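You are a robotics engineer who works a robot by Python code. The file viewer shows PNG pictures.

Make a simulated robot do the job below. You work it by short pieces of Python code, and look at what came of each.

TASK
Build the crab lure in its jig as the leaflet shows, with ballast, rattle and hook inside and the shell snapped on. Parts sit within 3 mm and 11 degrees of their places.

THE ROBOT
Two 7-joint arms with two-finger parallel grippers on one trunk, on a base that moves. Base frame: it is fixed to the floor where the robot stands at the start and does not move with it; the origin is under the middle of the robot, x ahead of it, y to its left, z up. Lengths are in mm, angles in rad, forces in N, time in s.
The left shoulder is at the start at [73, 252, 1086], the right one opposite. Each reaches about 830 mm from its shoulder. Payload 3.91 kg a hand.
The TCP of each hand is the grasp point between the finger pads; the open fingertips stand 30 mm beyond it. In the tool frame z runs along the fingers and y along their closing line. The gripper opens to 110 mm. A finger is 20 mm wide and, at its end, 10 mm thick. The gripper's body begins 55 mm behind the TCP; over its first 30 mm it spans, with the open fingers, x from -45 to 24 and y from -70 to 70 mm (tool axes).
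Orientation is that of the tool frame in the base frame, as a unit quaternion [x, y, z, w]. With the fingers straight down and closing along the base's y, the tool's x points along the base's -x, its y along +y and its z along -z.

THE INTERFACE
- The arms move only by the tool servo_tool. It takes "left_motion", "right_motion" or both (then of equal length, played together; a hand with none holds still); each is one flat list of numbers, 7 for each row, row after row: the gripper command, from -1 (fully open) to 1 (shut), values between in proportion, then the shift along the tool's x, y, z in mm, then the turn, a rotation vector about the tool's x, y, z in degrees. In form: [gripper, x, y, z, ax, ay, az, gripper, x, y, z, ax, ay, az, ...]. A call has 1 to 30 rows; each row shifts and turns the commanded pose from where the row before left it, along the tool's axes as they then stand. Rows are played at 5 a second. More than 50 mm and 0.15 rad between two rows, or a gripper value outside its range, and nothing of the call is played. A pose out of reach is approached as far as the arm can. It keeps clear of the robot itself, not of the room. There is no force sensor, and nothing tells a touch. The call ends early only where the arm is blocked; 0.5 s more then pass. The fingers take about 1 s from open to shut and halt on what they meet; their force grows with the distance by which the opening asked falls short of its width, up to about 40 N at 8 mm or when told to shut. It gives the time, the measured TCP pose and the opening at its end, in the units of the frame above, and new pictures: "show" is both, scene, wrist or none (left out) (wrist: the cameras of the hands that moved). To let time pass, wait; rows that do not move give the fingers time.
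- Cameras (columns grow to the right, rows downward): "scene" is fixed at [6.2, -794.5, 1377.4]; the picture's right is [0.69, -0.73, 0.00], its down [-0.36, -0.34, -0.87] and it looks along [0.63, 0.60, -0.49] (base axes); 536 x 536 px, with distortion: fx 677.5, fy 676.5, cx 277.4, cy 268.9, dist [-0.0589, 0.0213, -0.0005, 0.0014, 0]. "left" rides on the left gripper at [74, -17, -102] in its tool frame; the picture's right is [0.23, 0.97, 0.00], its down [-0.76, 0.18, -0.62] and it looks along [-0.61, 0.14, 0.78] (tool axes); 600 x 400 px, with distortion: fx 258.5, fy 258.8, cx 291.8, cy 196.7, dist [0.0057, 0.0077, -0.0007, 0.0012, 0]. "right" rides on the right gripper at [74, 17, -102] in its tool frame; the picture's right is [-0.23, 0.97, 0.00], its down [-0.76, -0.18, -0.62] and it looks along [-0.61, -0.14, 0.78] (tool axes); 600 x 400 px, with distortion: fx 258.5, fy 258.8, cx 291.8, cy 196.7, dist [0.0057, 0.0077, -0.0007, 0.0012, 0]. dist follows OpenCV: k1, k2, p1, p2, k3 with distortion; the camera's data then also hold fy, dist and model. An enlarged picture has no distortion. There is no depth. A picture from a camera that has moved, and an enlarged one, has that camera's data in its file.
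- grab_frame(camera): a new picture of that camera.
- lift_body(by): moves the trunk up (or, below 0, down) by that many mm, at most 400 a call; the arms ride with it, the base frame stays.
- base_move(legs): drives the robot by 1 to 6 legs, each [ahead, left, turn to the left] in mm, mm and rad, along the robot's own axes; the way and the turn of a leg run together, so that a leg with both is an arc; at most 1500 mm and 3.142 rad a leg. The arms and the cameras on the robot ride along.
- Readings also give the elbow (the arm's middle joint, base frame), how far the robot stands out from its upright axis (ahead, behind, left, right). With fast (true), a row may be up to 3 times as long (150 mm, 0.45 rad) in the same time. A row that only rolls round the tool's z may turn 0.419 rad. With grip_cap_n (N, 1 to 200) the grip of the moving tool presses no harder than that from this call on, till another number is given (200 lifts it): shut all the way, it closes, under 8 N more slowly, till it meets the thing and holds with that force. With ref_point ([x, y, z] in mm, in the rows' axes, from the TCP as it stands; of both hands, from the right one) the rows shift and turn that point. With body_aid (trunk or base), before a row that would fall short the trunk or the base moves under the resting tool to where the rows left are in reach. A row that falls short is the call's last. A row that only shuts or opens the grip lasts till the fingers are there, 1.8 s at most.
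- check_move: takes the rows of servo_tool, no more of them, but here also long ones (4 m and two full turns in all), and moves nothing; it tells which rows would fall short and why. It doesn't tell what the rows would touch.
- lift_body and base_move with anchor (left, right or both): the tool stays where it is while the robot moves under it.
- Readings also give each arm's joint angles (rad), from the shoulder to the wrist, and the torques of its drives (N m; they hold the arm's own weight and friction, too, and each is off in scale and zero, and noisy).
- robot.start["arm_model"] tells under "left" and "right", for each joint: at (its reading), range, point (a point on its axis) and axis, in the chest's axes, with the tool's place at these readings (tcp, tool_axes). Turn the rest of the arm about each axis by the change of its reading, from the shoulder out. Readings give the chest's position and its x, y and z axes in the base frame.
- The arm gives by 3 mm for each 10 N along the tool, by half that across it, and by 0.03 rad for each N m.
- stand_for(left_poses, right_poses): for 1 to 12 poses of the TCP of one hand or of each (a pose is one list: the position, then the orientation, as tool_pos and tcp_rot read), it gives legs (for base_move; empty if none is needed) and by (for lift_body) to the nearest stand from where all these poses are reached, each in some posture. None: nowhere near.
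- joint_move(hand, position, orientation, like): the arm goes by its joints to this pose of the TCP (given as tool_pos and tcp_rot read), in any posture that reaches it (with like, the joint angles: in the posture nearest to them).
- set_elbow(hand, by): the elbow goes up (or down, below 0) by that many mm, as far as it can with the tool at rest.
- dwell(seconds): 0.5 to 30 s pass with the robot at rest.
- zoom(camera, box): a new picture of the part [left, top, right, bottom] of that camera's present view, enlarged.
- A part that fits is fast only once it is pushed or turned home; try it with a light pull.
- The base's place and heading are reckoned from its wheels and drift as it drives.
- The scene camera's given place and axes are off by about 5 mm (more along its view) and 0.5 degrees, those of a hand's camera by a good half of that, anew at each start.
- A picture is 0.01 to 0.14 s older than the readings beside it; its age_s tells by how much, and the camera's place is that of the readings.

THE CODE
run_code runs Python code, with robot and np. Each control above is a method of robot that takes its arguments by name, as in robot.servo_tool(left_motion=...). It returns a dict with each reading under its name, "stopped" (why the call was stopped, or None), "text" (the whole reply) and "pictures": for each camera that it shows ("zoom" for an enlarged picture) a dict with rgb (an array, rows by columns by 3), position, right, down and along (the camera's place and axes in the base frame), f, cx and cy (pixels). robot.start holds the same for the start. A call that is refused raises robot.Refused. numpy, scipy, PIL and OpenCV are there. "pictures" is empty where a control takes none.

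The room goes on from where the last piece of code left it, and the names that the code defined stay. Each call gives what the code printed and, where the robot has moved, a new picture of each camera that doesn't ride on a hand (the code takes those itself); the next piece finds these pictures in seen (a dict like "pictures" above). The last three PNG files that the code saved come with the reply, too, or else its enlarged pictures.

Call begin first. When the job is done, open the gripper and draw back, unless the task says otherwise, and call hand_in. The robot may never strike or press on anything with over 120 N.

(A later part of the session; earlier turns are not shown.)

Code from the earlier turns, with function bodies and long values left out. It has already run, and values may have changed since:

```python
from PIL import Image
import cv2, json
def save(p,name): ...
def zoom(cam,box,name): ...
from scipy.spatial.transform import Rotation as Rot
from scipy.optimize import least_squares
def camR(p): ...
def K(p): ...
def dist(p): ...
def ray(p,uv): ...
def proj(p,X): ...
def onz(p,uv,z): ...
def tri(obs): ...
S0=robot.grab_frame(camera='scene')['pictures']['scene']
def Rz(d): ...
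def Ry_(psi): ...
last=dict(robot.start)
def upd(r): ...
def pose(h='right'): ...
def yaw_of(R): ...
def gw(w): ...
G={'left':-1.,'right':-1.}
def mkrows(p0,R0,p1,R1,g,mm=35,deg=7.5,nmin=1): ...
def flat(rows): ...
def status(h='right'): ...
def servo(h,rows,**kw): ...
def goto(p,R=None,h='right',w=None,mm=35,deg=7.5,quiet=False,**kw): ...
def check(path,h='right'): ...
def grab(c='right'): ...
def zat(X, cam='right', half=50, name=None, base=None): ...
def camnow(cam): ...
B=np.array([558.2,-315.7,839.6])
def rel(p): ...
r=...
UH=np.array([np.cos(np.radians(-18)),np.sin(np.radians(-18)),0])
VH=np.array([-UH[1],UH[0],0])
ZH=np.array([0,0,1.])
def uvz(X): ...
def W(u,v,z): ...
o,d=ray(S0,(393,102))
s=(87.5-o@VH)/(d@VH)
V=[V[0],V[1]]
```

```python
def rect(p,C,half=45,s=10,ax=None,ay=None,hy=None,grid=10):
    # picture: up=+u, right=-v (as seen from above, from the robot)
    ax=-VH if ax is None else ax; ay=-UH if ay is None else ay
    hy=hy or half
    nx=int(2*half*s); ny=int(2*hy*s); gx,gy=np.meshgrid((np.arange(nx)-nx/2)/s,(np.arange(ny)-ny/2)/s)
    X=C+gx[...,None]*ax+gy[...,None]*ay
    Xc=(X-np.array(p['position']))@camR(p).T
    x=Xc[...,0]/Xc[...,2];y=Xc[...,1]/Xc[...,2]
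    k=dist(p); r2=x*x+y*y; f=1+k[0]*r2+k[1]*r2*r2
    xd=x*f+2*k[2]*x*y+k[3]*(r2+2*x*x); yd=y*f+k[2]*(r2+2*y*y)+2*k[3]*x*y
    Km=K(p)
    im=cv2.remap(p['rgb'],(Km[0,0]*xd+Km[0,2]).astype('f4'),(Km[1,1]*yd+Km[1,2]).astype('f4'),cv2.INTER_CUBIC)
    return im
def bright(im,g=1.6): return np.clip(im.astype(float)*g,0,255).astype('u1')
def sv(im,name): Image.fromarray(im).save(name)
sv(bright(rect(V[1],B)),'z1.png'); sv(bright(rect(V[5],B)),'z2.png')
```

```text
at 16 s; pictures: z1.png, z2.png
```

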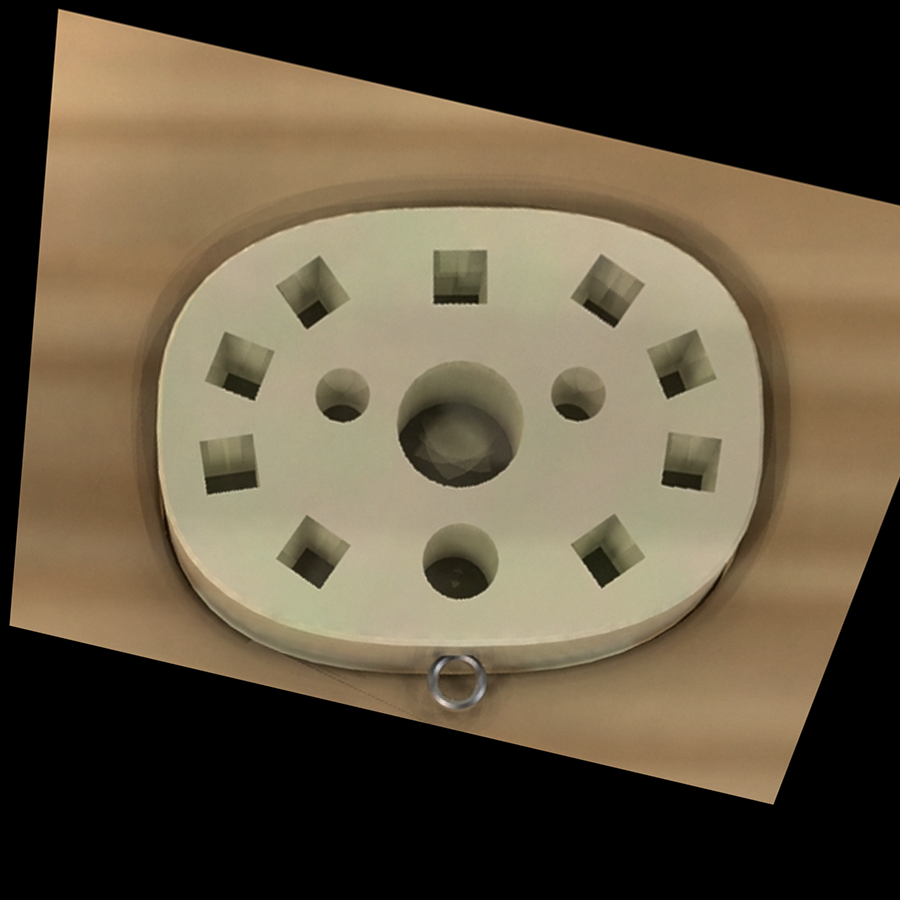

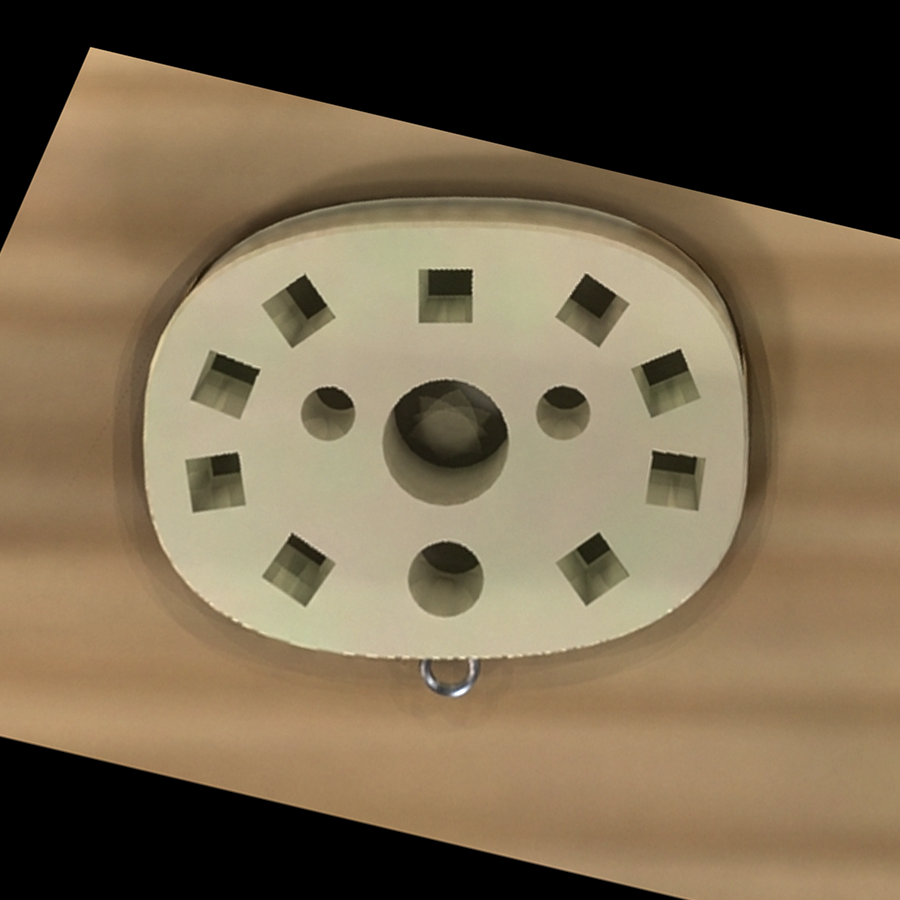

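```python
from scipy.ndimage import map_coordinates, gaussian_filter
# belly frame: a (rear, +u), b (left, +v), z up; origin top of ballast hole
M0=dict(hook=14.7,pa=13.3,pb=14.75,pang=35.,ra=5.9,rb=22.1,rang=70.,fa=-3.85,fb=23.1,fang=95.,ca=-12.75,cb=14.75,cang=145.,rat=-13.7,sa=2.95,sb=11.8,sq=5.4,dbal=12.6,drat=7.6,dsh=5.4)
def holes(M):
    H={'hook':(M['hook'],0,0.)}
    for s,n in((1,'L'),(-1,'R')):
        H['pad'+n]=(M['pa'],s*M['pb'],s*M['pang']);H['rear'+n]=(M['ra'],s*M['rb'],s*M['rang'])
        H['front'+n]=(M['fa'],s*M['fb'],s*M['fang']);H['claw'+n]=(M['ca'],s*M['cb'],s*M['cang'])
    C={'bal':(0,0,M['dbal']),'rat':(M['rat'],0,M['drat']),'shL':(M['sa'],M['sb'],M['dsh']),'shR':(M['sa'],-M['sb'],M['dsh'])}
    return H,C
def edgepts(M,skip=()):
    H,C=holes(M);P=[];N=[];nm=[]
    for k,(a,b,an) in H.items():
        if k in skip: continue
        for j in range(4):
            t=np.radians(an+90*j);n=np.array([np.cos(t),np.sin(t),0]);tt=np.array([-n[1],n[0],0])
            for s in np.linspace(-.35,.35,7):
                P.append(np.array([a,b,0])+n*M['sq']/2+tt*s*M['sq']);N.append(n);nm.append(k)
    for k,(a,b,d) in C.items():
        if k in skip: continue
        for t in np.linspace(0,2*np.pi,int(d*5) if False else (48 if k=='bal' else 28),endpoint=False):
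            n=np.array([np.cos(t),np.sin(t),0]);P.append(np.array([a,b,0])+n*d/2);N.append(n);nm.append(k)
    return np.array(P),np.array(N),np.array(nm)
def pj(p,Xc):
    x=Xc[:,0]/Xc[:,2];y=Xc[:,1]/Xc[:,2]
    k=dist(p); r2=x*x+y*y; f=1+k[0]*r2+k[1]*r2*r2
    xd=x*f+2*k[2]*x*y+k[3]*(r2+2*x*x); yd=y*f+k[2]*(r2+2*y*y)+2*k[3]*x*y
    Km=K(p); return np.stack([Km[0,0]*xd+Km[0,2],Km[1,1]*yd+Km[1,2]],1)
def gray(p):
    if 'g' not in p: p['g']=gaussian_filter(np.log(p['rgb'].astype(float).mean(2)+15),0.8)
    return p['g']
def findedges(p,R,t,P,N,rng,thr=0.02):
    uv=pj(p,P@R.T+t); T=np.stack([-N[:,1],N[:,0],0*N[:,0]],1)
    tv=pj(p,(P+0.1*T)@R.T+t)-uv; nv=pj(p,(P+0.1*N)@R.T+t)-uv
    n=np.stack([tv[:,1],-tv[:,0]],1);n/=np.linalg.norm(n,axis=1)[:,None]; n*=np.sign((n*nv).sum(1))[:,None]
    ss=np.arange(-rng,rng+.01,.25); g=gray(p)
    pts=uv[:,None]+ss[None,:,None]*n[:,None]
    prof=map_coordinates(g,[pts[...,1],pts[...,0]],order=1,mode='nearest')
    dg=np.gradient(prof,.25,axis=1); dg=gaussian_filter(dg,(0,1.5))
    i=dg.argmax(1); ok=(i>0)&(i<len(ss)-1)&(dg.max(1)>thr)
    Hh,Ww=g.shape; ok&=(uv[:,0]>rng)&(uv[:,0]<Ww-rng)&(uv[:,1]>rng)&(uv[:,1]<Hh-rng)
    return uv+ss[i][:,None]*n,n,ok
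def coarse(p,R,t,P,N,rng=40):
    uv=pj(p,P@R.T+t); nv=pj(p,(P+0.35*N)@R.T+t)-uv; g=gray(p); best=(-1e9,0,0)
    D=np.stack(np.meshgrid(np.arange(-rng,rng+1,1.5),np.arange(-rng,rng+1,1.5)),-1).reshape(-1,2)
    a=(uv+nv)[None]+D[:,None]; b=(uv-nv)[None]+D[:,None]
    sc=np.clip(map_coordinates(g,[a[...,1],a[...,0]],order=1,mode='nearest')-map_coordinates(g,[b[...,1],b[...,0]],order=1,mode='nearest'),-.15,.15).mean(1)
    d=D[sc.argmax()]; return t+np.array([d[0],d[1],0])*t[2]/p['f'],sc.max()
def fitpose(p,R,t,M,skip=(),crs=40,fixrot=False):
    P,N,nm=edgepts(M,skip)
    if crs: t,sc=coarse(p,R,t,P,N,crs)
    for rng in(6,4,2.5,2.):
        e,n,ok=findedges(p,R,t,P,N,rng)
        def res(x):
            Rn=R@Rot.from_rotvec(x[:3]).as_matrix()
            r=((pj(p,P[ok]@Rn.T+t+x[3:])-e[ok])*n[ok]).sum(1)
            return np.concatenate([r,x[:3]*(fixrot or 0)])
        s=least_squares(res,np.zeros(6),loss='soft_l1',f_scale=.4,x_scale=[.01]*3+[1]*3)
        R=R@Rot.from_rotvec(s.x[:3]).as_matrix();t=t+s.x[3:]
    return R,t,(e,n,ok),np.median(np.abs(s.fun[:-3]))
RB=Rz(-18)
for v in V:
    R=camR(v)@RB; t=camR(v)@(B-v['position'])
    v['R'],v['t'],v['e'],err=fitpose(v,R,t,M0)
    print(v['e'][2].sum(),round(err,2),uvz(v['position']+camR(v).T@v['t']),Rot.from_matrix(camR(v).T@v['R']).as_euler('zyx',degrees=True))
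keys=[k for k in M0 if k!='fb']
for it in range(2):
    def res(x):
        M=dict(M0); M.update(zip(keys,x[:len(keys)])); P,N,nm=edgepts(M); out=[]
        for i,v in enumerate(V):
            y=x[len(keys)+6*i:][:6]; e,n,ok=v['e']
            out.append(((pj(v,P[ok]@(v['R']@Rot.from_rotvec(y[:3]/100).as_matrix()).T+v['t']+y[3:])-e[ok])*n[ok]).sum(1))
        return np.concatenate(out)
    s=least_squares(res,np.concatenate([[M0[k] for k in keys],np.zeros(6*len(V))]),loss='soft_l1',f_scale=.4)
    M0.update(zip(keys,s.x[:len(keys)])); print(np.median(abs(s.fun)))
    for v in V: v['R'],v['t'],v['e'],err=fitpose(v,v['R'],v['t'],M0,crs=0)
print({k:round(x,2) for k,x in M0.items()})
print({k:round(x*23.5/23.1,2) for k,x in M0.items()})
for v in V: print(uvz(v['position']+camR(v).T@v['t']),Rot.from_matrix(camR(v).T@v['R']).as_euler('zyx',degrees=True))
```

```text
384 0.25 [ 631.771 -129.585  838.769] [-17.947   0.02   -0.376]
382 0.25 [ 631.168 -128.778  839.371] [-17.935   0.139  -0.377]
384 0.25 [ 629.622 -129.257  838.594] [-18.008   0.369   0.033]
383 0.25 [ 629.932 -128.787  839.25 ] [-17.963   0.323   0.405]
379 0.25 [ 628.149 -129.318  838.214] [-17.86    0.12    0.492]
384 0.25 [ 628.895 -127.2    838.897] [-17.94   -0.298   0.213]
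384 0.25 [ 629.666 -126.573  837.843] [-18.041  -0.276  -0.143]
382 0.25 [ 631.701 -126.012  838.676] [-18.061  -0.347  -0.527]
0.10282991809218067
0.021906748505354012
{'hook': np.float64(14.73), 'pa': np.float64(13.26), 'pb': np.float64(14.74), 'pang': np.float64(35.05), 'ra': np.float64(5.89), 'rb': np.float64(22.11), 'rang': np.float64(67.99), 'fa': np.float64(-3.93), 'fb': 23.1, 'fang': np.float64(97.98), 'ca': np.float64(-12.77), 'cb': np.float64(14.74), 'cang': np.float64(144.92), 'rat': np.float64(-13.75), 'sa': np.float64(2.94), 'sb': np.float64(11.79), 'sq': np.float64(5.33), 'dbal': np.float64(12.61), 'drat': np.float64(7.52), 'dsh': np.float64(5.37)}
{'hook': np.float64(14.99), 'pa': np.float64(13.49), 'pb': np.float64(15.0), 'pang': np.float64(35.66), 'ra': np.float64(6.0), 'rb': np.float64(22.5), 'rang': np.float64(69.16), 'fa': np.float64(-4.0), 'fb': 23.5, 'fang': np.float64(99.68), 'ca': np.float64(-12.99), 'cb': np.float64(15.0), 'cang': np.float64(147.43), 'rat': np.float64(-13.99), 'sa': np.float64(2.99), 'sb': np.float64(12.0), 'sq': np.float64(5.42), 'dbal': np.float64(12.83), 'drat': np.float64(7.65), 'dsh': np.float64(5.47)}
[ 631.755 -129.575  838.871] [-17.955   0.113  -0.364]
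[ 631.165 -128.772  839.423] [-17.943   0.227  -0.368]
[ 629.629 -129.235  838.653] [-18.019   0.451   0.058]
[ 629.95  -128.788  839.254] [-17.968   0.332   0.371]
[ 628.179 -129.31   838.239] [-17.857   0.091   0.475]
[ 628.925 -127.205  838.921] [-17.953  -0.362   0.234]
[ 629.682 -126.571  837.83 ] [-18.055  -0.323  -0.128]
[ 631.726 -126.006  838.662] [-18.043  -0.283  -0.467]
at 16 s; pictures: none, as the robot has not moved
```

```python
M=dict(hook=15,pa=13.5,pb=15,pang=35.,ra=6,rb=22.5,rang=68.,fa=-4,fb=23.5,fang=98.,ca=-13,cb=15,cang=145.,rat=-14,sa=3,sb=12,sq=5.42,dbal=12.83,drat=7.65,dsh=5.47)
for v in V:
    v['R'],v['t'],v['e'],err=fitpose(v,v['R'],v['t']*23.5/23.1,M,crs=10)
# nominal mount
RCn=np.mean([rel(v)[1] for v in V],0); u_,s_,vt=np.linalg.svd(RCn); RCn=u_@vt   # cam<-tool
tCn=np.array([74,17,-102.]); print(np.mean([rel(v)[0] for v in V],0),np.std([rel(v)[0] for v in V],0),RCn)
def toolmeas(v):
    Q=camR(v).T@RCn; t=v['position']-Q@tCn
    return (t+v['tool'][0])/2,Q
def he(x):
    RC=Rot.from_rotvec(x[:3]/100).as_matrix()@RCn; tC=tCn+np.array([x[3],x[4],0]); Bw=x[5:8]; Rb=Rz(x[8]); out=[]
    for v in V:
        # tool pose from vision
        Rwc=Rb@v['R'].T; pc=Bw-Rwc@v['t']; Q=Rwc@RC; t=pc-Q@tC
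        tm,Qm=toolmeas(v)
        out+=[*(t-tm)/.5,*Rot.from_matrix(Q@Qm.T).as_rotvec()/0.002]
    return np.array(out)
s=least_squares(he,np.r_[np.zeros(5),B,-18]); print(s.x); print(s.fun.reshape(-1,6)*[.5,.5,.5,.115,.115,.115])
```

```text
[  73.979   16.931 -102.678] [1.122 0.905 0.714] [[-0.228  0.974 -0.   ]
 [-0.762 -0.178 -0.623]
 [-0.607 -0.142  0.782]]
[   0.221    3.641   -5.756    1.998    5.22   560.098 -316.808  835.402  -21.856]
[[-0.049  0.283  0.836  0.025  0.107 -0.018]
 [ 0.607 -0.286 -0.304  0.059  0.031 -0.027]
 [ 0.078 -0.263 -0.024  0.011 -0.051  0.053]
 [ 0.061 -0.206 -0.251  0.03  -0.038 -0.013]
 [-0.221  0.682  0.297 -0.015 -0.034 -0.127]
 [ 0.44   0.044 -0.289  0.071  0.093 -0.013]
 [-0.097  0.198  0.15   0.082 -0.082  0.089]
 [-0.82  -0.452 -0.415  0.057 -0.014  0.056]]
at 16 s; pictures: none, as the robot has not moved
```

```python
B=np.array([560.1,-316.8,835.4])
def bview(half=72,name=None,skip=()):
    v=zat(B,half=half,name=name)
    R=camR(v)@RB; t=camR(v)@(B-v['position'])
    v['R'],v['t'],v['e'],err=fitpose(v,R,t,M,skip); v['err']=err
    return v
for du,dv,z in [(60,0,930),(-70,0,930),(0,70,930),(0,10,960)]:
    goto(B+W(du,dv,0)+[0,0,z-B[2]],72)
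    upd(robot.dwell(seconds=.5))
    V.append(bview()); print(V[-1]['err'])
s=least_squares(he,np.r_[np.zeros(5),B,-18]); print(s.x); print(s.fun.reshape(-1,6)*[.5,.5,.5,.115,.115,.115])
def grip(w,h='right',n=1,**kw):
    G[h]=gw(w); r=servo(h,[[G[h],0,0,0,0,0,0]]*n,**kw); print('width',last[h+'_gripper_width']); return r
F={}
for w in (60,20,0):
    grip(w); F[w]=zoom('right',[200,90,410,230],'z%d.png'%w); F[w]['w']=last['right_gripper_width']
```

```text
right t 16.9 pos [ 617.6 -337.4  930.2] yaw 72.27 tilt 0.11 w 110.2 q [-0.583, 2.489, 0.866, 1.267, -1.091, 1.304, 2.3] stop None
0.004943062469292232
right t 18.6 pos [ 492.4 -292.5  928.9] yaw 72.02 tilt 0.11 w 110.2 q [-0.375, 2.297, 0.796, 1.897, -1.232, 1.22, 2.71] stop None
0.008169106572516988
right t 20.2 pos [ 580.7 -249.1  931.5] yaw 71.93 tilt 0.23 w 110.2 q [-0.574, 2.534, 0.949, 1.499, -1.154, 1.281, 2.597] stop None
0.058121814219377836
right t 21.6 pos [ 564.3 -307.6  959.5] yaw 72.02 tilt 0.11 w 110.2 q [-0.489, 2.388, 0.93, 1.552, -1.166, 1.351, 2.51] stop None
0.01102801485092222
[   0.17     0.038   -1.257    3.135    0.798  560.259 -316.495  835.377  -18.535]
[[-0.161 -0.116  0.835  0.014  0.101  0.001]
 [ 0.784 -0.199 -0.306  0.041  0.016 -0.008]
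 [ 0.189 -0.109 -0.025 -0.017 -0.046  0.072]
 [ 0.134 -0.195 -0.252  0.012 -0.014  0.006]
 [-0.282  0.776  0.295 -0.007 -0.034 -0.108]
 [ 0.486  0.009 -0.29   0.079  0.104  0.006]
 [-0.1    0.349  0.149  0.102 -0.074  0.108]
 [-0.744 -0.436 -0.416  0.079 -0.023  0.075]
 [-0.388  0.299 -0.317  0.028  0.051 -0.062]
 [ 0.144  0.418  0.511 -0.015  0.066 -0.01 ]
 [-0.361  0.011 -0.399 -0.155 -0.012 -0.097]
 [ 0.299 -0.807  0.216  0.039  0.003  0.017]]
width 60.5
width 20.3
width 0.0
at 24 s; pictures: scene, z60.png, z20.png, z0.png
```

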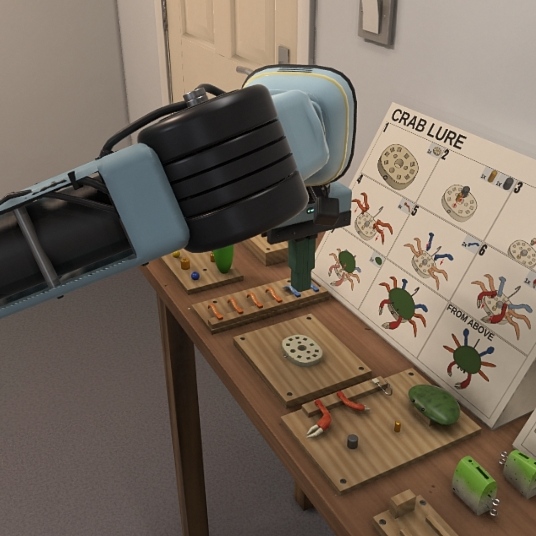

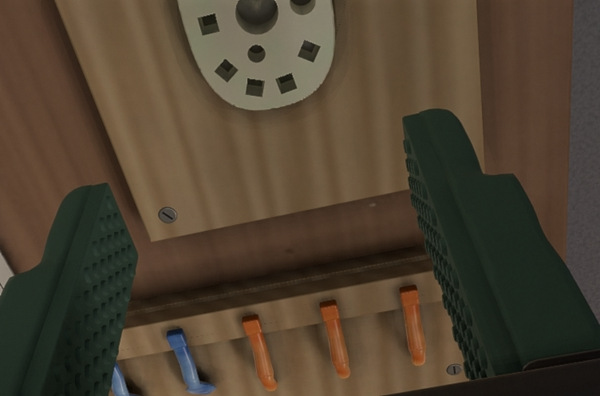

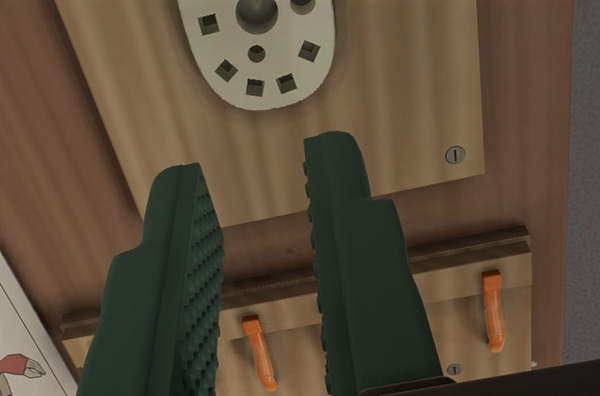

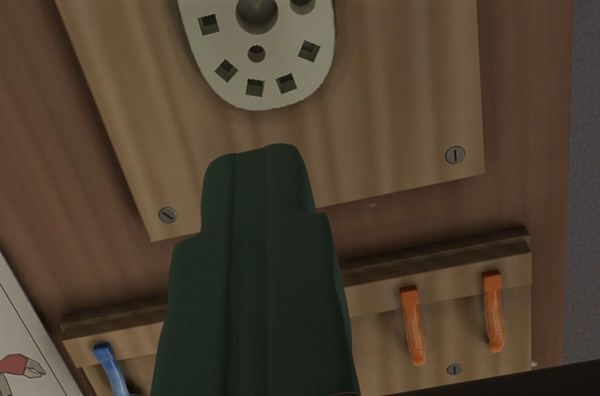

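```python
x=s.x; RC=Rot.from_rotvec(x[:3]/100).as_matrix()@RCn; tC=tCn+np.array([x[3],x[4],0]); B=x[5:8].copy(); BY=x[8]; RB=Rz(BY)
def toolcam(p):
    q=dict(p); q['position']=tC.copy(); q['right'],q['down'],q['along']=RC; return q
for w,pts in[(60,[(107,183),(403,117)]),(20,[(199,163),(304,139)]),(0,[(250,150)])]:
    print(F[w]['w'],[onz(toolcam(F[w]),uv,30) for uv in pts])
def zc(cam,box,name=None):
    r=robot.zoom(camera=cam,box=box); p=r['pictures']['zoom']; p['cam']=cam
    if cam!='scene': p['tool']=pose(cam)
    if name: sv(bright(p['rgb']),name)
    return p
grip(30); F[30]=zc('right',[240,115,342,183],'z1.png')
grip(10); F[10]=zc('right',[240,115,342,183],'z2.png')
p,Q=pose(); zat(p+[0,0,-10],'scene',45,'z3.png')
```

```text
60.5 [array([ 12.178, -29.81 ,  30.   ]), array([11.973, 30.599, 30.   ])]
20.3 [array([ 12.002, -10.303,  30.   ]), array([12.055, 11.176, 30.   ])]
0.0 [array([12.311,  0.316, 30.   ])]
width 29.8
width 10.0
at 26 s; pictures: scene, z1.png, z2.png, z3.png
```

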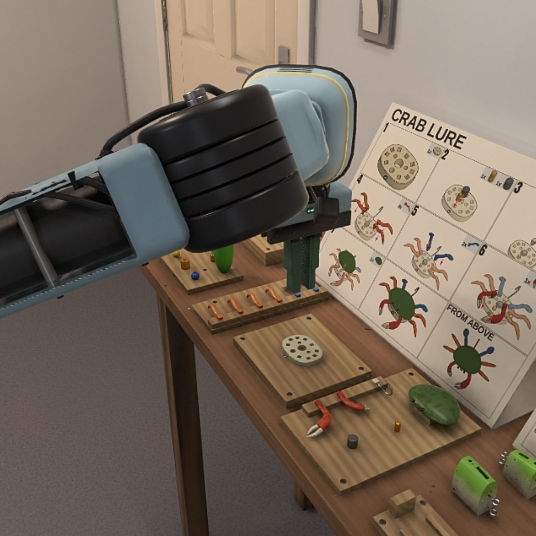

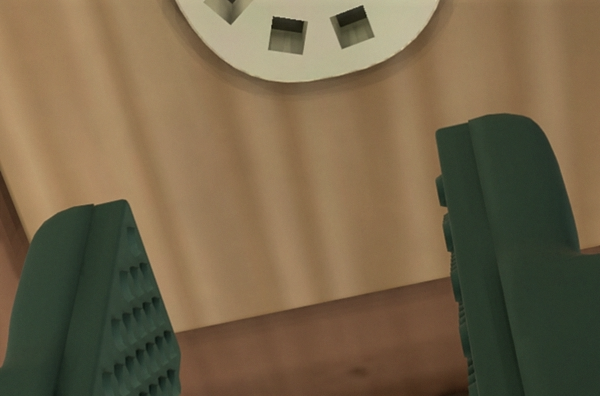

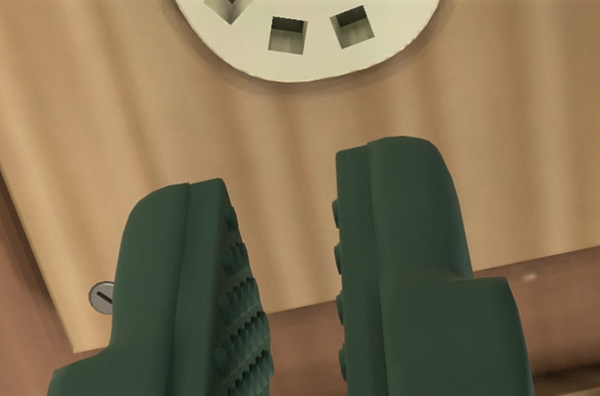

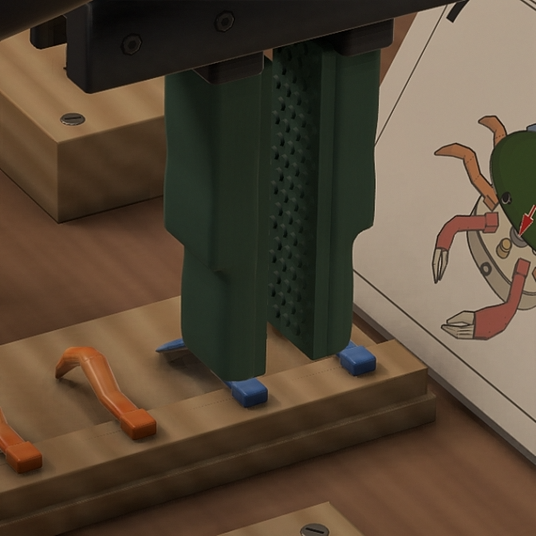

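```python
for w,pts in[(30,[(126,199),(436,129)]),(10,[(220,178),(336,151)])]:
    a=[onz(toolcam(F[w]),uv,30) for uv in pts]; print(w,a,a[1][1]-a[0][1])
grip(110); FL=zc('right',[150,130,252,198],'z1.png'); FR=zc('right',[340,90,442,158],'z2.png')
```

```text
30 [array([ 12.244, -14.991,  30.   ]), array([12.225, 15.768, 30.   ])] 30.75959658169505
10 [array([12.214, -5.474, 30.   ]), array([12.29 ,  6.061, 30.   ])] 11.534698467019807
width 109.9
at 27 s; pictures: scene, z1.png, z2.png
```

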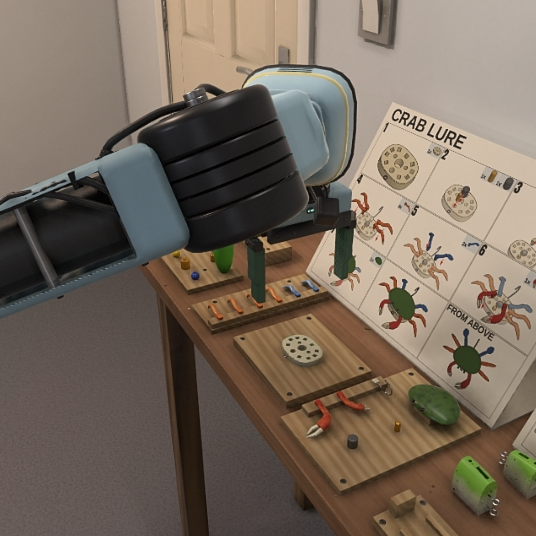

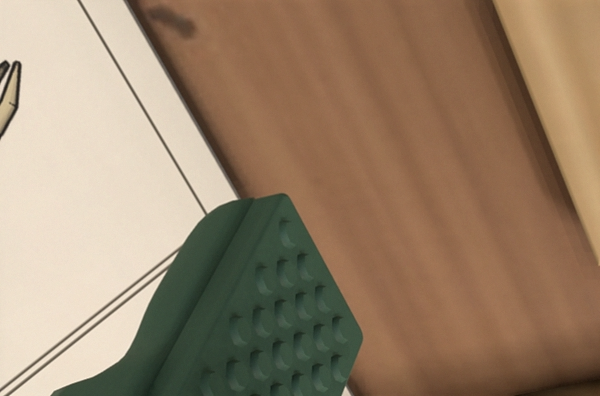

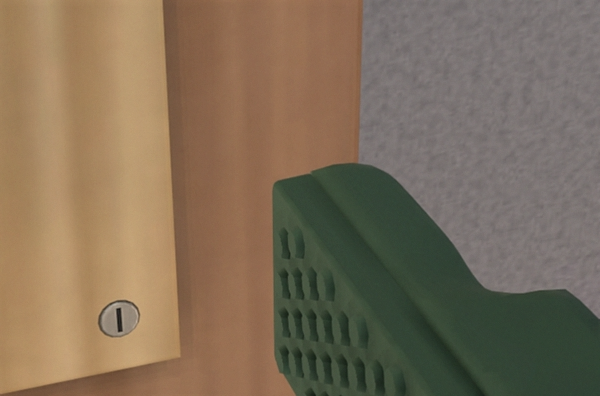

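```python
for z in (30,32,33,34):
    a=[onz(toolcam(FL),(286,193),z),onz(toolcam(FR),(274,182),z)]
    b=[onz(toolcam(F[10]),uv,z) for uv in [(220,178),(336,151)]]
    print(z,a,(a[1][1]-a[0][1])-(b[1][1]-b[0][1]),'far',onz(toolcam(FL),(363,337),z),onz(toolcam(FR),(275,360),z))
```

```text
30 [array([ 12.403, -53.641,  30.   ]), array([11.907, 54.514, 30.   ])] 96.6200944344635 far [ -6.303 -53.807  30.   ] [-6.865 54.322 30.   ]
32 [array([ 11.423, -54.723,  32.   ]), array([10.919, 55.07 , 32.   ])] 98.0840352592281 far [ -7.567 -54.892  32.   ] [-8.138 54.875 32.   ]
33 [array([ 10.932, -55.265,  33.   ]), array([10.425, 55.348, 33.   ])] 98.81600567161038 far [ -8.199 -55.434  33.   ] [-8.774 55.152 33.   ]
34 [array([ 10.442, -55.806,  34.   ]), array([ 9.93 , 55.626, 34.   ])] 99.54797608399271 far [ -8.831 -55.977  34.   ] [-9.411 55.428 34.   ]
at 27 s; pictures: none, as the robot has not moved
```

```python
tC[2]=-106.7; B[2]+=4.7; print(B,BY,tC)
AH=RB[:,0];BH=RB[:,1]; UH=AH;VH=BH
def corr(p):
    if p.get('cam','right')!='right': return p
    t,Q=toolmeas(p); q=dict(p); q['position']=t+Q@tC; q['right'],q['down'],q['along']=RC@Q.T; q['T']=(t,Q); return q
def vispose(v):
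    Rwc=RB@v['R'].T; pc=B-Rwc@v['t']; Q=Rwc@RC; return pc-Q@tC,Q
def bview(half=72,name=None,skip=(),crs=30):
    v=zat(B,half=half,name=name); c=corr(v)
    R=camR(c)@RB; t=camR(c)@(B-c['position'])
    v['R'],v['t'],v['e'],err=fitpose(v,R,t,M,skip,crs=crs,fixrot=100); v['err']=err
    return v
def inB(X): return RB.T@(np.array(X)-B)
def fromB(a,b,z): return B+RB@np.array([a,b,z],float)
def rep():
    v=bview(); t,Q=vispose(v); tm,Qm=pose()
    print('vis',inB(t),'read',inB(tm),'rot',Rot.from_matrix(Q@Ry_(72).T).as_rotvec(degrees=True),'q',last['right_joint angles'])
    return t,Q
goto(fromB(0,0,55),72,w=30)
rep()
for d in [(0,0,0),(0,0,0),(.5,0,0),(.5,0,0),(.5,0,0),(.5,0,0),(-.5,0,0),(-.5,0,0),(-.5,0,0),(-.5,0,0),(0,.5,0),(0,.5,0),(0,.5,0),(0,-.5,0),(0,-.5,0),(0,-.5,0),(0,0,1),(0,0,1),(0,0,1),(0,0,-1),(0,0,-1)]:
    servo('right',[[G['right'],*d,0,0,0]]); print(d,end=' '); rep()
```

```text
[ 560.259 -316.495  840.077] -18.534720936718305 [  77.135   17.798 -106.7  ]
right t 27.7 pos [ 559.2 -315.4  895.7] yaw 72.02 tilt 0.41 w 30.4 q [-0.581, 2.356, 0.89, 1.597, -1.243, 1.227, 2.531] stop None
vis [-1.801  0.334 55.792] read [-1.352  0.702 55.623] rot [ 0.43  -0.102 -0.008] q [-0.581, 2.356, 0.89, 1.597, -1.243, 1.227, 2.531]
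(0, 0, 0) vis [-1.955  0.364 56.279] read [-1.447  0.67  55.923] rot [ 0.382 -0.064  0.003] q [-0.581, 2.356, 0.89, 1.599, -1.243, 1.227, 2.532]
(0, 0, 0) vis [-1.972  0.289 56.423] read [-1.447  0.67  56.123] rot [ 0.381 -0.136 -0.012] q [-0.581, 2.356, 0.89, 1.599, -1.243, 1.227, 2.532]
(0.5, 0, 0) vis [-1.553 -1.114 56.421] read [-1.57  -0.848 56.423] rot [ 0.373 -0.084 -0.024] q [-0.579, 2.353, 0.89, 1.597, -1.243, 1.227, 2.529]
(0.5, 0, 0) vis [-0.577 -1.694 56.509] read [ 1.184 -2.772 57.023] rot [ 0.385 -0.102 -0.029] q [-0.581, 2.353, 0.89, 1.593, -1.243, 1.229, 2.525]
(0.5, 0, 0) vis [-1.119 -2.582 56.369] read [-0.461 -2.269 55.623] rot [ 0.372 -0.123 -0.026] q [-0.579, 2.351, 0.888, 1.597, -1.244, 1.227, 2.525]
(0.5, 0, 0) vis [-0.163 -3.191 56.493] read [ 0.331 -3.058 55.623] rot [ 0.398 -0.065 -0.016] q [-0.579, 2.351, 0.888, 1.593, -1.243, 1.229, 2.522]
(-0.5, 0, 0) vis [-0.186 -3.184 56.458] read [ 0.331 -3.058 55.523] rot [ 0.382 -0.04  -0.019] q [-0.579, 2.351, 0.888, 1.593, -1.243, 1.229, 2.522]
(-0.5, 0, 0) vis [ 0.22  -2.166 55.376] read [-1.598 -2.967 55.423] rot [ 0.381 -0.063  0.016] q [-0.583, 2.354, 0.888, 1.59, -1.243, 1.225, 2.522]
(-0.5, 0, 0) vis [-0.589 -1.605 56.287] read [-0.966 -2.65  56.423] rot [ 0.377 -0.066  0.017] q [-0.581, 2.354, 0.888, 1.593, -1.243, 1.227, 2.525]
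(-0.5, 0, 0) vis [-0.332 -0.802 56.366] read [ 0.834 -1.729 56.123] rot [ 0.351 -0.128 -0.012] q [-0.581, 2.356, 0.888, 1.592, -1.241, 1.227, 2.525]
(0, 0.5, 0) vis [-0.203 -0.675 55.372] read [ 0.927 -0.433 55.023] rot [ 0.398 -0.056 -0.006] q [-0.583, 2.358, 0.888, 1.592, -1.241, 1.225, 2.525]
(0, 0.5, 0) vis [-1.622 -0.987 55.248] read [-1.379 -1.733 54.923] rot [ 0.355 -0.093  0.009] q [-0.581, 2.354, 0.887, 1.599, -1.243, 1.223, 2.529]
(0, 0.5, 0) vis [-1.589 -1.061 55.274] read [-1.284 -1.701 54.923] rot [ 0.378 -0.128  0.001] q [-0.581, 2.354, 0.887, 1.599, -1.243, 1.223, 2.529]
(0, -0.5, 0) vis [-1.604 -1.111 55.337] read [-1.253 -1.796 55.023] rot [ 0.394 -0.135 -0.008] q [-0.581, 2.354, 0.887, 1.599, -1.243, 1.223, 2.529]
(0, -0.5, 0) vis [-1.599 -1.101 55.312] read [-1.253 -1.796 55.023] rot [ 0.392 -0.139 -0.014] q [-0.581, 2.354, 0.887, 1.597, -1.243, 1.223, 2.529]
(0, -0.5, 0) vis [-0.252 -0.744 55.419] read [ 0.45   0.989 54.123] rot [ 0.361 -0.088 -0.029] q [-0.583, 2.358, 0.887, 1.592, -1.241, 1.223, 2.525]
(0, 0, 1) vis [-0.285 -0.697 55.361] read [ 0.45   0.989 54.123] rot [ 0.373 -0.11  -0.012] q [-0.583, 2.358, 0.887, 1.592, -1.241, 1.223, 2.525]
(0, 0, 1) vis [ 0.107 -2.055 53.309] read [ 0.331 -3.058 52.523] rot [ 0.395 -0.116 -0.028] q [-0.585, 2.356, 0.885, 1.59, -1.243, 1.22, 2.522]
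(0, 0, 1) vis [ 0.686 -1.221 53.33 ] read [ 0.296 -1.066 52.623] rot [ 0.363 -0.098 -0.02 ] q [-0.586, 2.358, 0.885, 1.587, -1.241, 1.22, 2.522]
(0, 0, -1) vis [ 0.715 -1.142 53.318] read [ 0.201 -1.098 52.523] rot [ 0.386 -0.083 -0.012] q [-0.586, 2.358, 0.885, 1.587, -1.241, 1.22, 2.522]
(0, 0, -1) vis [-0.829 -1.371 55.296] read [-0.525 -2.08  55.323] rot [ 0.363 -0.097  0.011] q [-0.579, 2.356, 0.885, 1.593, -1.241, 1.223, 2.525]
at 36 s; pictures: scene, 123_zoom.png, 125_zoom.png, 127_zoom.png
```

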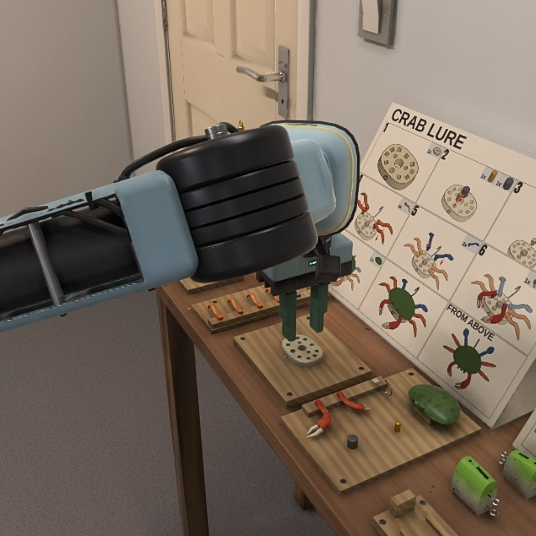

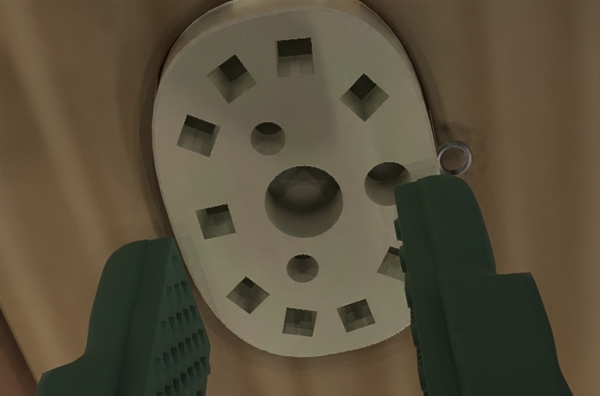

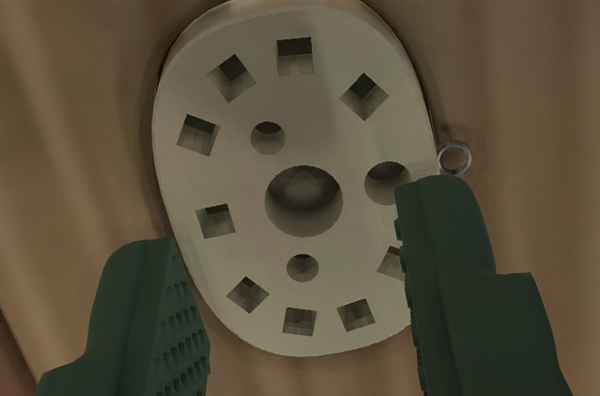

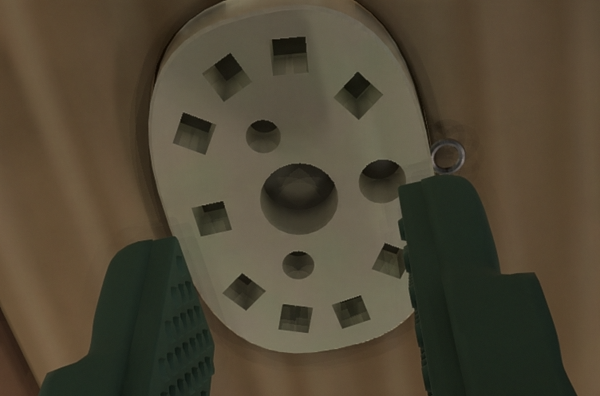

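```python
# track the commanded pose from now on
t,Q=pose()
CMD={'right':[fromB(-0.6,-0.5,55.0),Ry_(72)],'left':[np.array([380,180,1114.]),Ry_(0)]}
def mv(p,R=None,h='right',w=None,mm=35,deg=7.5,quiet=False,hold=0,nmin=1,**kw):
    p0,R0=CMD[h]
    if R is None: R=R0
    elif np.isscalar(R): R=Ry_(R)
    if w is not None: G[h]=gw(w)
    p=np.array(p,float)
    r=servo(h,mkrows(p0,R0,p,R,G[h],mm,deg,nmin)+[[G[h],0,0,0,0,0,0]]*hold,**kw)
    CMD[h]=[p,R]
    if r['stopped']: CMD[h]=list(pose(h))
    if not quiet:
        t,Q=pose(h); print('t',last['t'],'at',inB(t),'err',RB.T@(t-p),'rerr',Rot.from_matrix(Q@R.T).as_rotvec(degrees=True),'w',last[h+'_gripper_width'],'q7',last[h+'_joint angles'][6])
    return r
def YB(d): return RB@Ry_(d)     # yaw relative to belly frame
def tiltR(d,pitch=0,roll=0): return YB(d)@Rot.from_euler('yx',[pitch,roll],degrees=True).as_matrix()
mv(fromB(0,0,75),YB(90),w=60)
for n,uv in [('leg1',(219,320)),('leg6',(318,291))]: print(inB(onz(S0,uv,836)))
mv(fromB(-30,120,65),YB(90),w=80)
p=grab(); save(p,'z1.png')
A1=[zat(fromB(a,130,-3),half=51,name='z%d.png'%(i+2)) for i,a in enumerate([-50,17])]
```

```text
t 36.7 at [ 0.773 -2.488 74.123] err [ 0.773 -2.488 -0.877] rerr [ 0.294 -0.212 -0.017] w 60.6 q7 2.524
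[-68.627 120.432  -4.077]
[ 97.288 122.188  -4.077]
t 38.0 at [-27.457 118.831  64.323] err [ 2.543 -1.169 -0.677] rerr [ 0.294 -0.212 -0.11 ] w 80.4 q7 2.786
at 38 s; pictures: scene, z1.png, z2.png, z3.png
```

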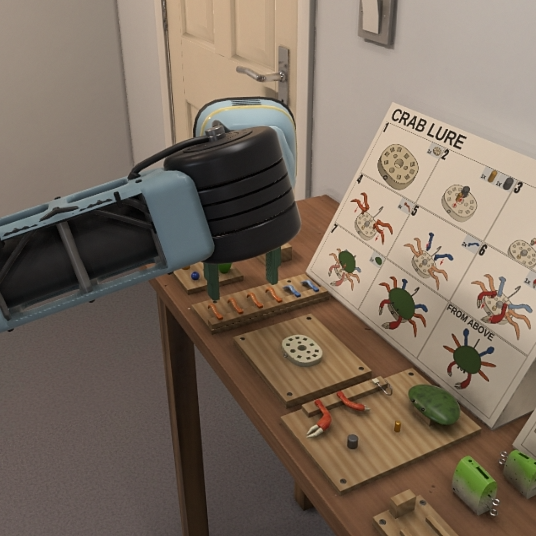

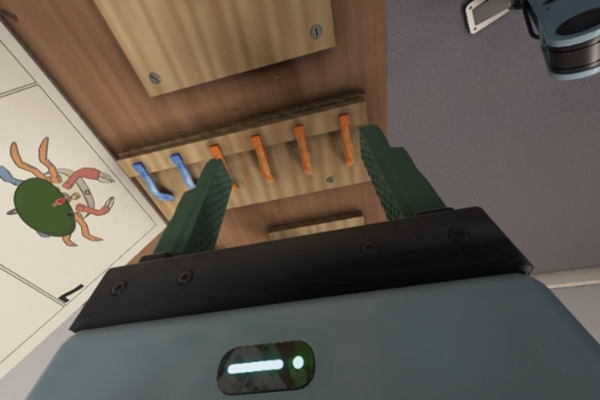

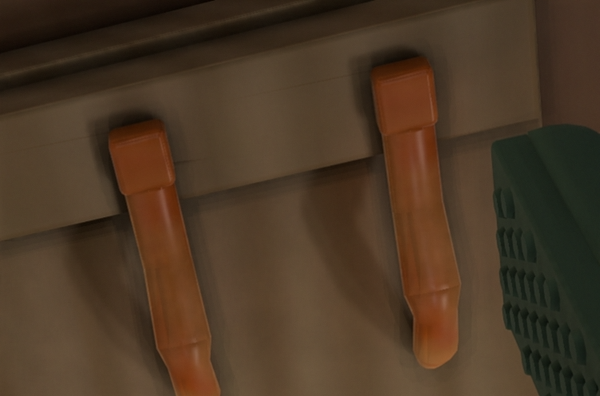

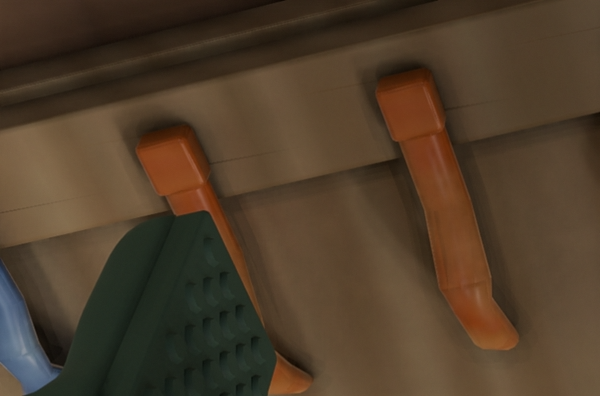

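```python
A1+= [zat(fromB(80,130,-3),half=51)]
def rot_to(p,yaw,start,**kw):
    # turn in steps under 90 deg from yaw 'start' (belly frame) to 'yaw'
    n=int(np.ceil(abs(yaw-start)/80)) or 1; p0=CMD['right'][0].copy()
    for i in range(1,n+1): mv(p0+(np.array(p)-p0)*i/n,YB(start+(yaw-start)*i/n),quiet=i<n,**kw)
# present belly-yaw is -270
mv(fromB(-30,60,80),quiet=True)
rot_to(fromB(-30,60,80),0,-270,w=110)
mv(fromB(-85,150,50))
p=grab(); save(p,'z1.png')
A2=[zat(fromB(a,135,-3),half=51,name='z%d.png'%(i+2)) for i,a in enumerate([-66,-20])]
```

```text
t 48.1 at [-27.732  59.253  80.623] err [ 2.268 -0.747  0.623] rerr [ 0.453 -0.074  0.232] w 110.0 q7 -1.969
t 49.3 at [-82.946 150.009  49.323] err [ 2.054  0.009 -0.677] rerr [0.245 0.076 0.006] w 110.0 q7 -1.702
at 49 s; pictures: scene, z1.png, z2.png, z3.png
```

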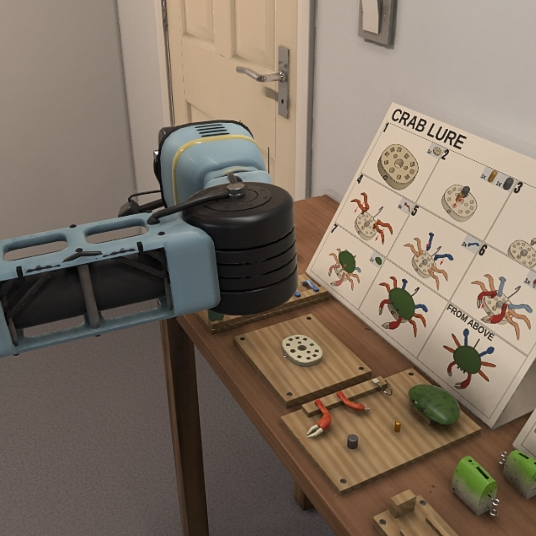

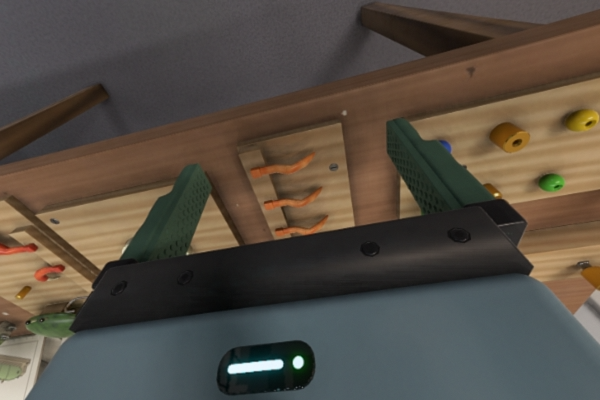

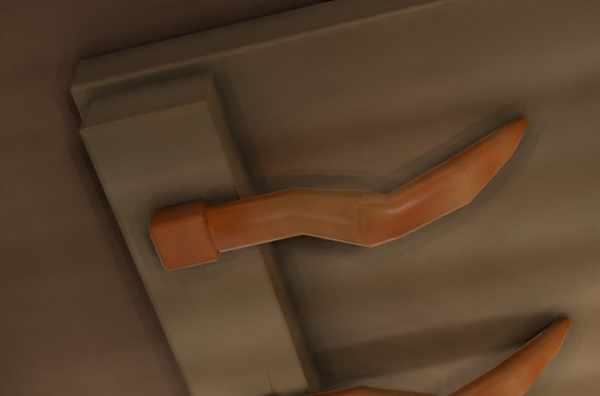

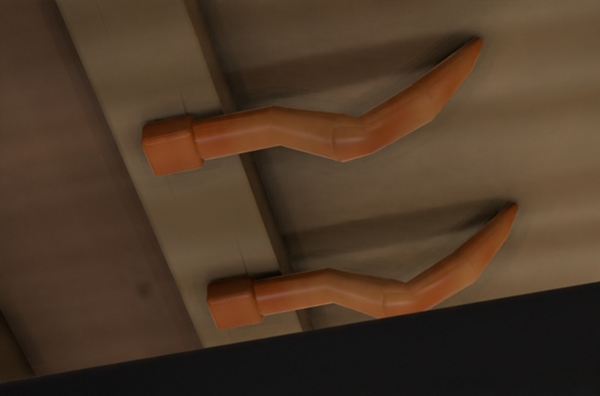

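```python
mv(fromB(-85,100,80))
def gridim(im,s,step=5,col=(0,255,255)):
    im=im.copy(); h,w=im.shape[:2]; ov=im.copy()
    for k in range(-40,41):
        x=int(round(w/2+k*step*s)); y=int(round(h/2+k*step*s)); c=(255,255,0) if k==0 else col
        cv2.line(ov,(x,0),(x,h),c,1); cv2.line(ov,(0,y),(w,y),c,1)
    return cv2.addWeighted(ov,.3,im,.7,0)
def R2(p,C,half,s,ax=None,ay=None,hy=None,step=5,g=1.8): return gridim(bright(rect(corr(p),C,half,s,ax,ay,hy),g),s,step)
X,e=tri([(corr(A1[0]),(408,101)),(corr(A2[0]),(187,243))]); print(inB(X),e)
X2,e=tri([(corr(A1[0]),(144,166)),(corr(A2[1]),(175,154))]); print(inB(X2),e)
X3,e=tri([(corr(A1[1]),(414,113)),(corr(A2[1]),(236,311))]); print(inB(X3),e)
sv(np.vstack([np.hstack([R2(A1[0],X,10,25),R2(A2[0],X,10,25)]),np.hstack([R2(A1[0],X2,10,25),R2(A2[1],X2,10,25)])]),'z1.png')
sv(np.vstack([R2(A2[1],X2+20*BH,30,15,BH,-ZH,20),R2(A2[1],X3+20*BH,30,15,BH,-ZH,20)]),'z2.png')
```

```text
t 50.1 at [-86.211  99.976  80.023] err [-1.211 -0.024  0.023] rerr [ 0.452 -0.074  0.006] w 110.0 q7 -1.745
[-65.752 120.397  -0.128] [np.float64(0.4864039776574268), np.float64(0.4864039776575317)]
[-33.797 120.629   0.219] [np.float64(0.29106786885321484), np.float64(0.2910678688532267)]
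[ -2.161 120.562   0.495] [np.float64(0.31825738853267593), np.float64(0.3182573885323574)]
at 50 s; pictures: scene, z1.png, z2.png
```

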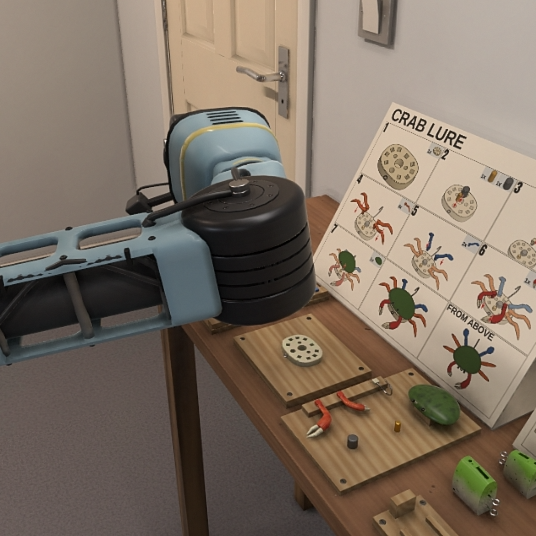

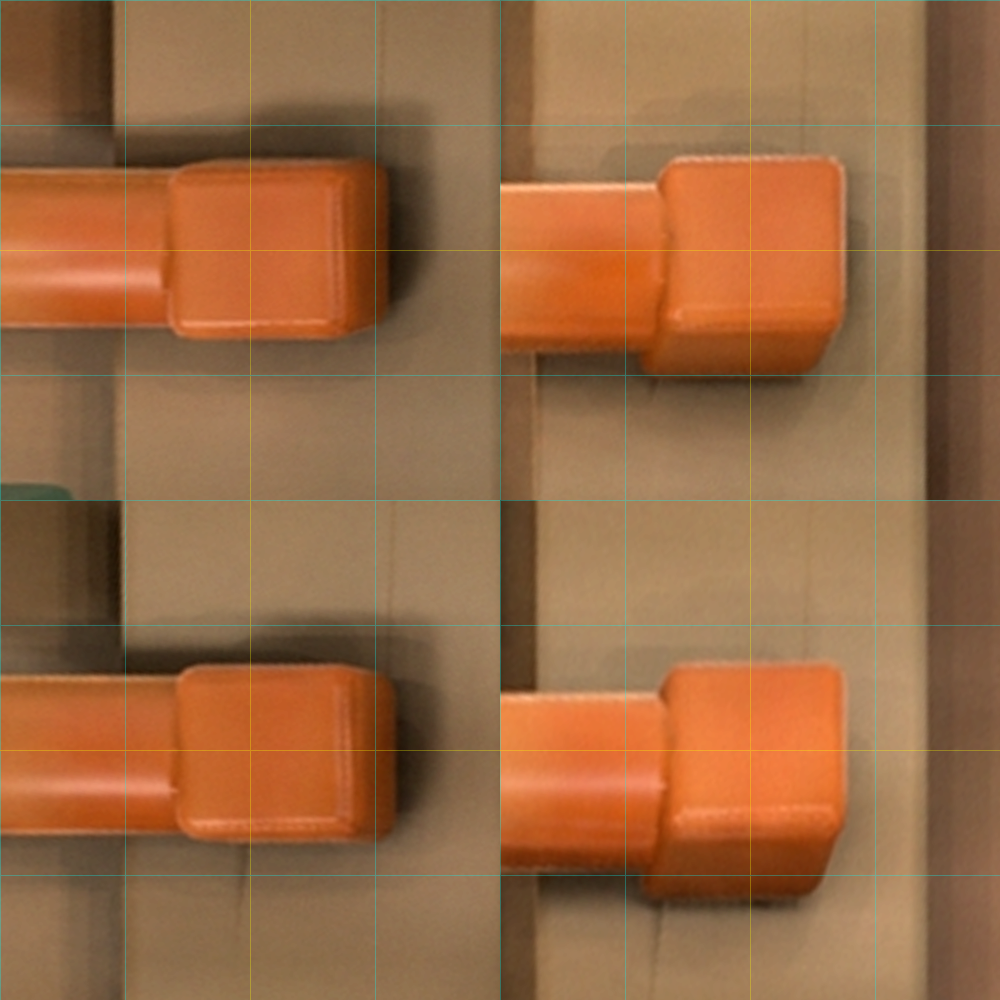

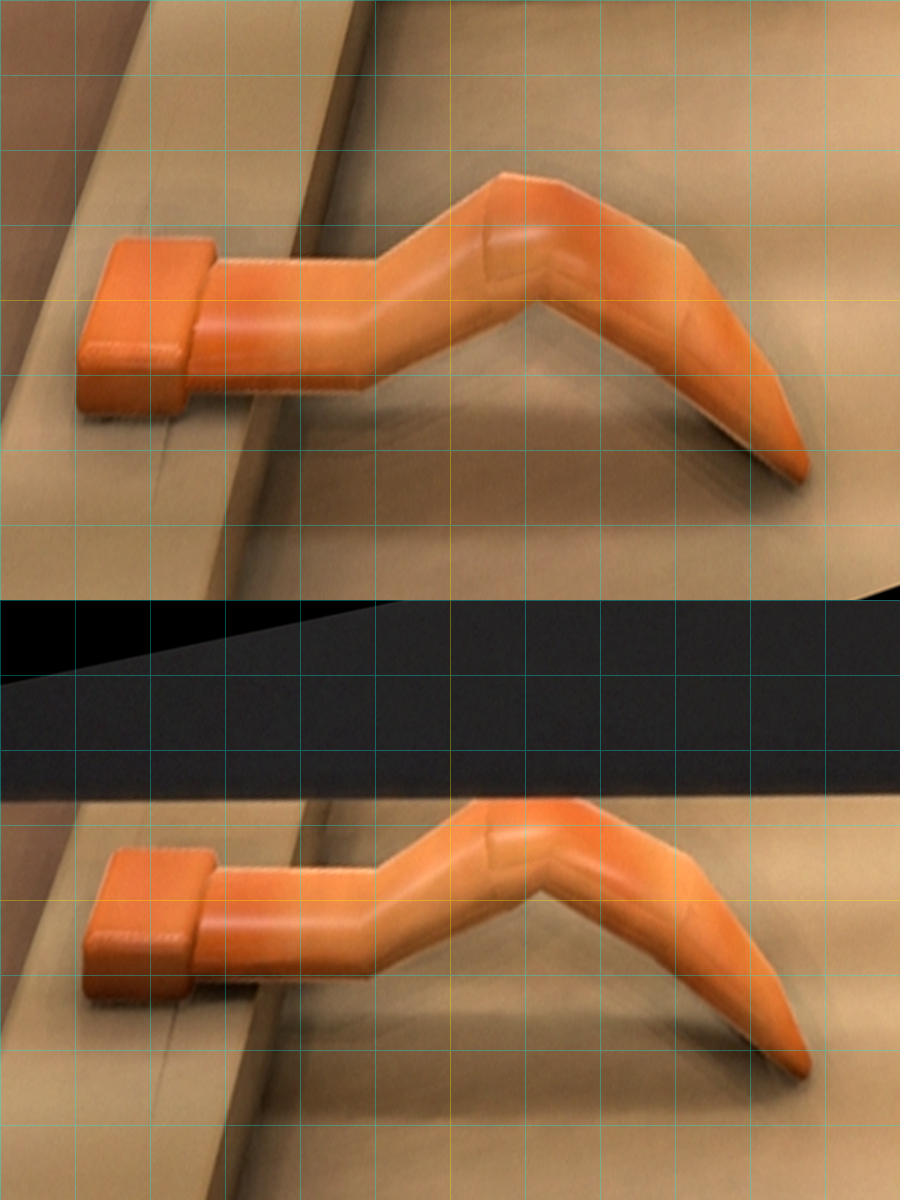

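```python
mv(fromB(-40,-140,75),YB(0))
p=grab(); save(p,'z1.png')
PT=dict(bal=(-36,-173,0),rat=(23,-176,0),hook=(50,-112,0),cbig=(-42,-118,0),csm=(-3,-116,0),shell=(71,-182,10))
C1={k:zat(fromB(*x),half=51) for k,x in PT.items()}
def mont(ims,nc=2):
    ims=[bright(i['rgb'],1.4) if isinstance(i,dict) else i for i in ims]
    h=max(i.shape[0] for i in ims);w=max(i.shape[1] for i in ims)
    ims=[np.pad(i,((0,h-i.shape[0]),(0,w-i.shape[1]),(0,0))) for i in ims]
    while len(ims)%nc: ims.append(0*ims[0])
    return np.vstack([np.hstack(ims[i:i+nc]) for i in range(0,len(ims),nc)])
sv(mont(list(C1.values())),'z2.png')
mv(fromB(10,-135,70),YB(-80)); mv(fromB(10,-135,70),YB(-90))
C2={k:zat(fromB(*x),half=51) for k,x in PT.items()}
sv(mont(list(C2.values())),'z3.png')
```

```text
t 52.0 at [ -36.085 -138.246   74.723] err [ 3.915  1.754 -0.277] rerr [ 0.339 -0.055  0.119] w 110.0 q7 -2.309
t 54.7 at [  11.314 -136.171   69.723] err [ 1.314 -1.171 -0.277] rerr [ 0.41   0.051 -0.387] w 110.0 q7 -1.014
t 55.4 at [  11.696 -137.625   68.923] err [ 1.696 -2.625 -1.077] rerr [ 0.32  -0.052 -0.27 ] w 110.0 q7 -0.843
at 55 s; pictures: scene, z1.png, z2.png, z3.png
```

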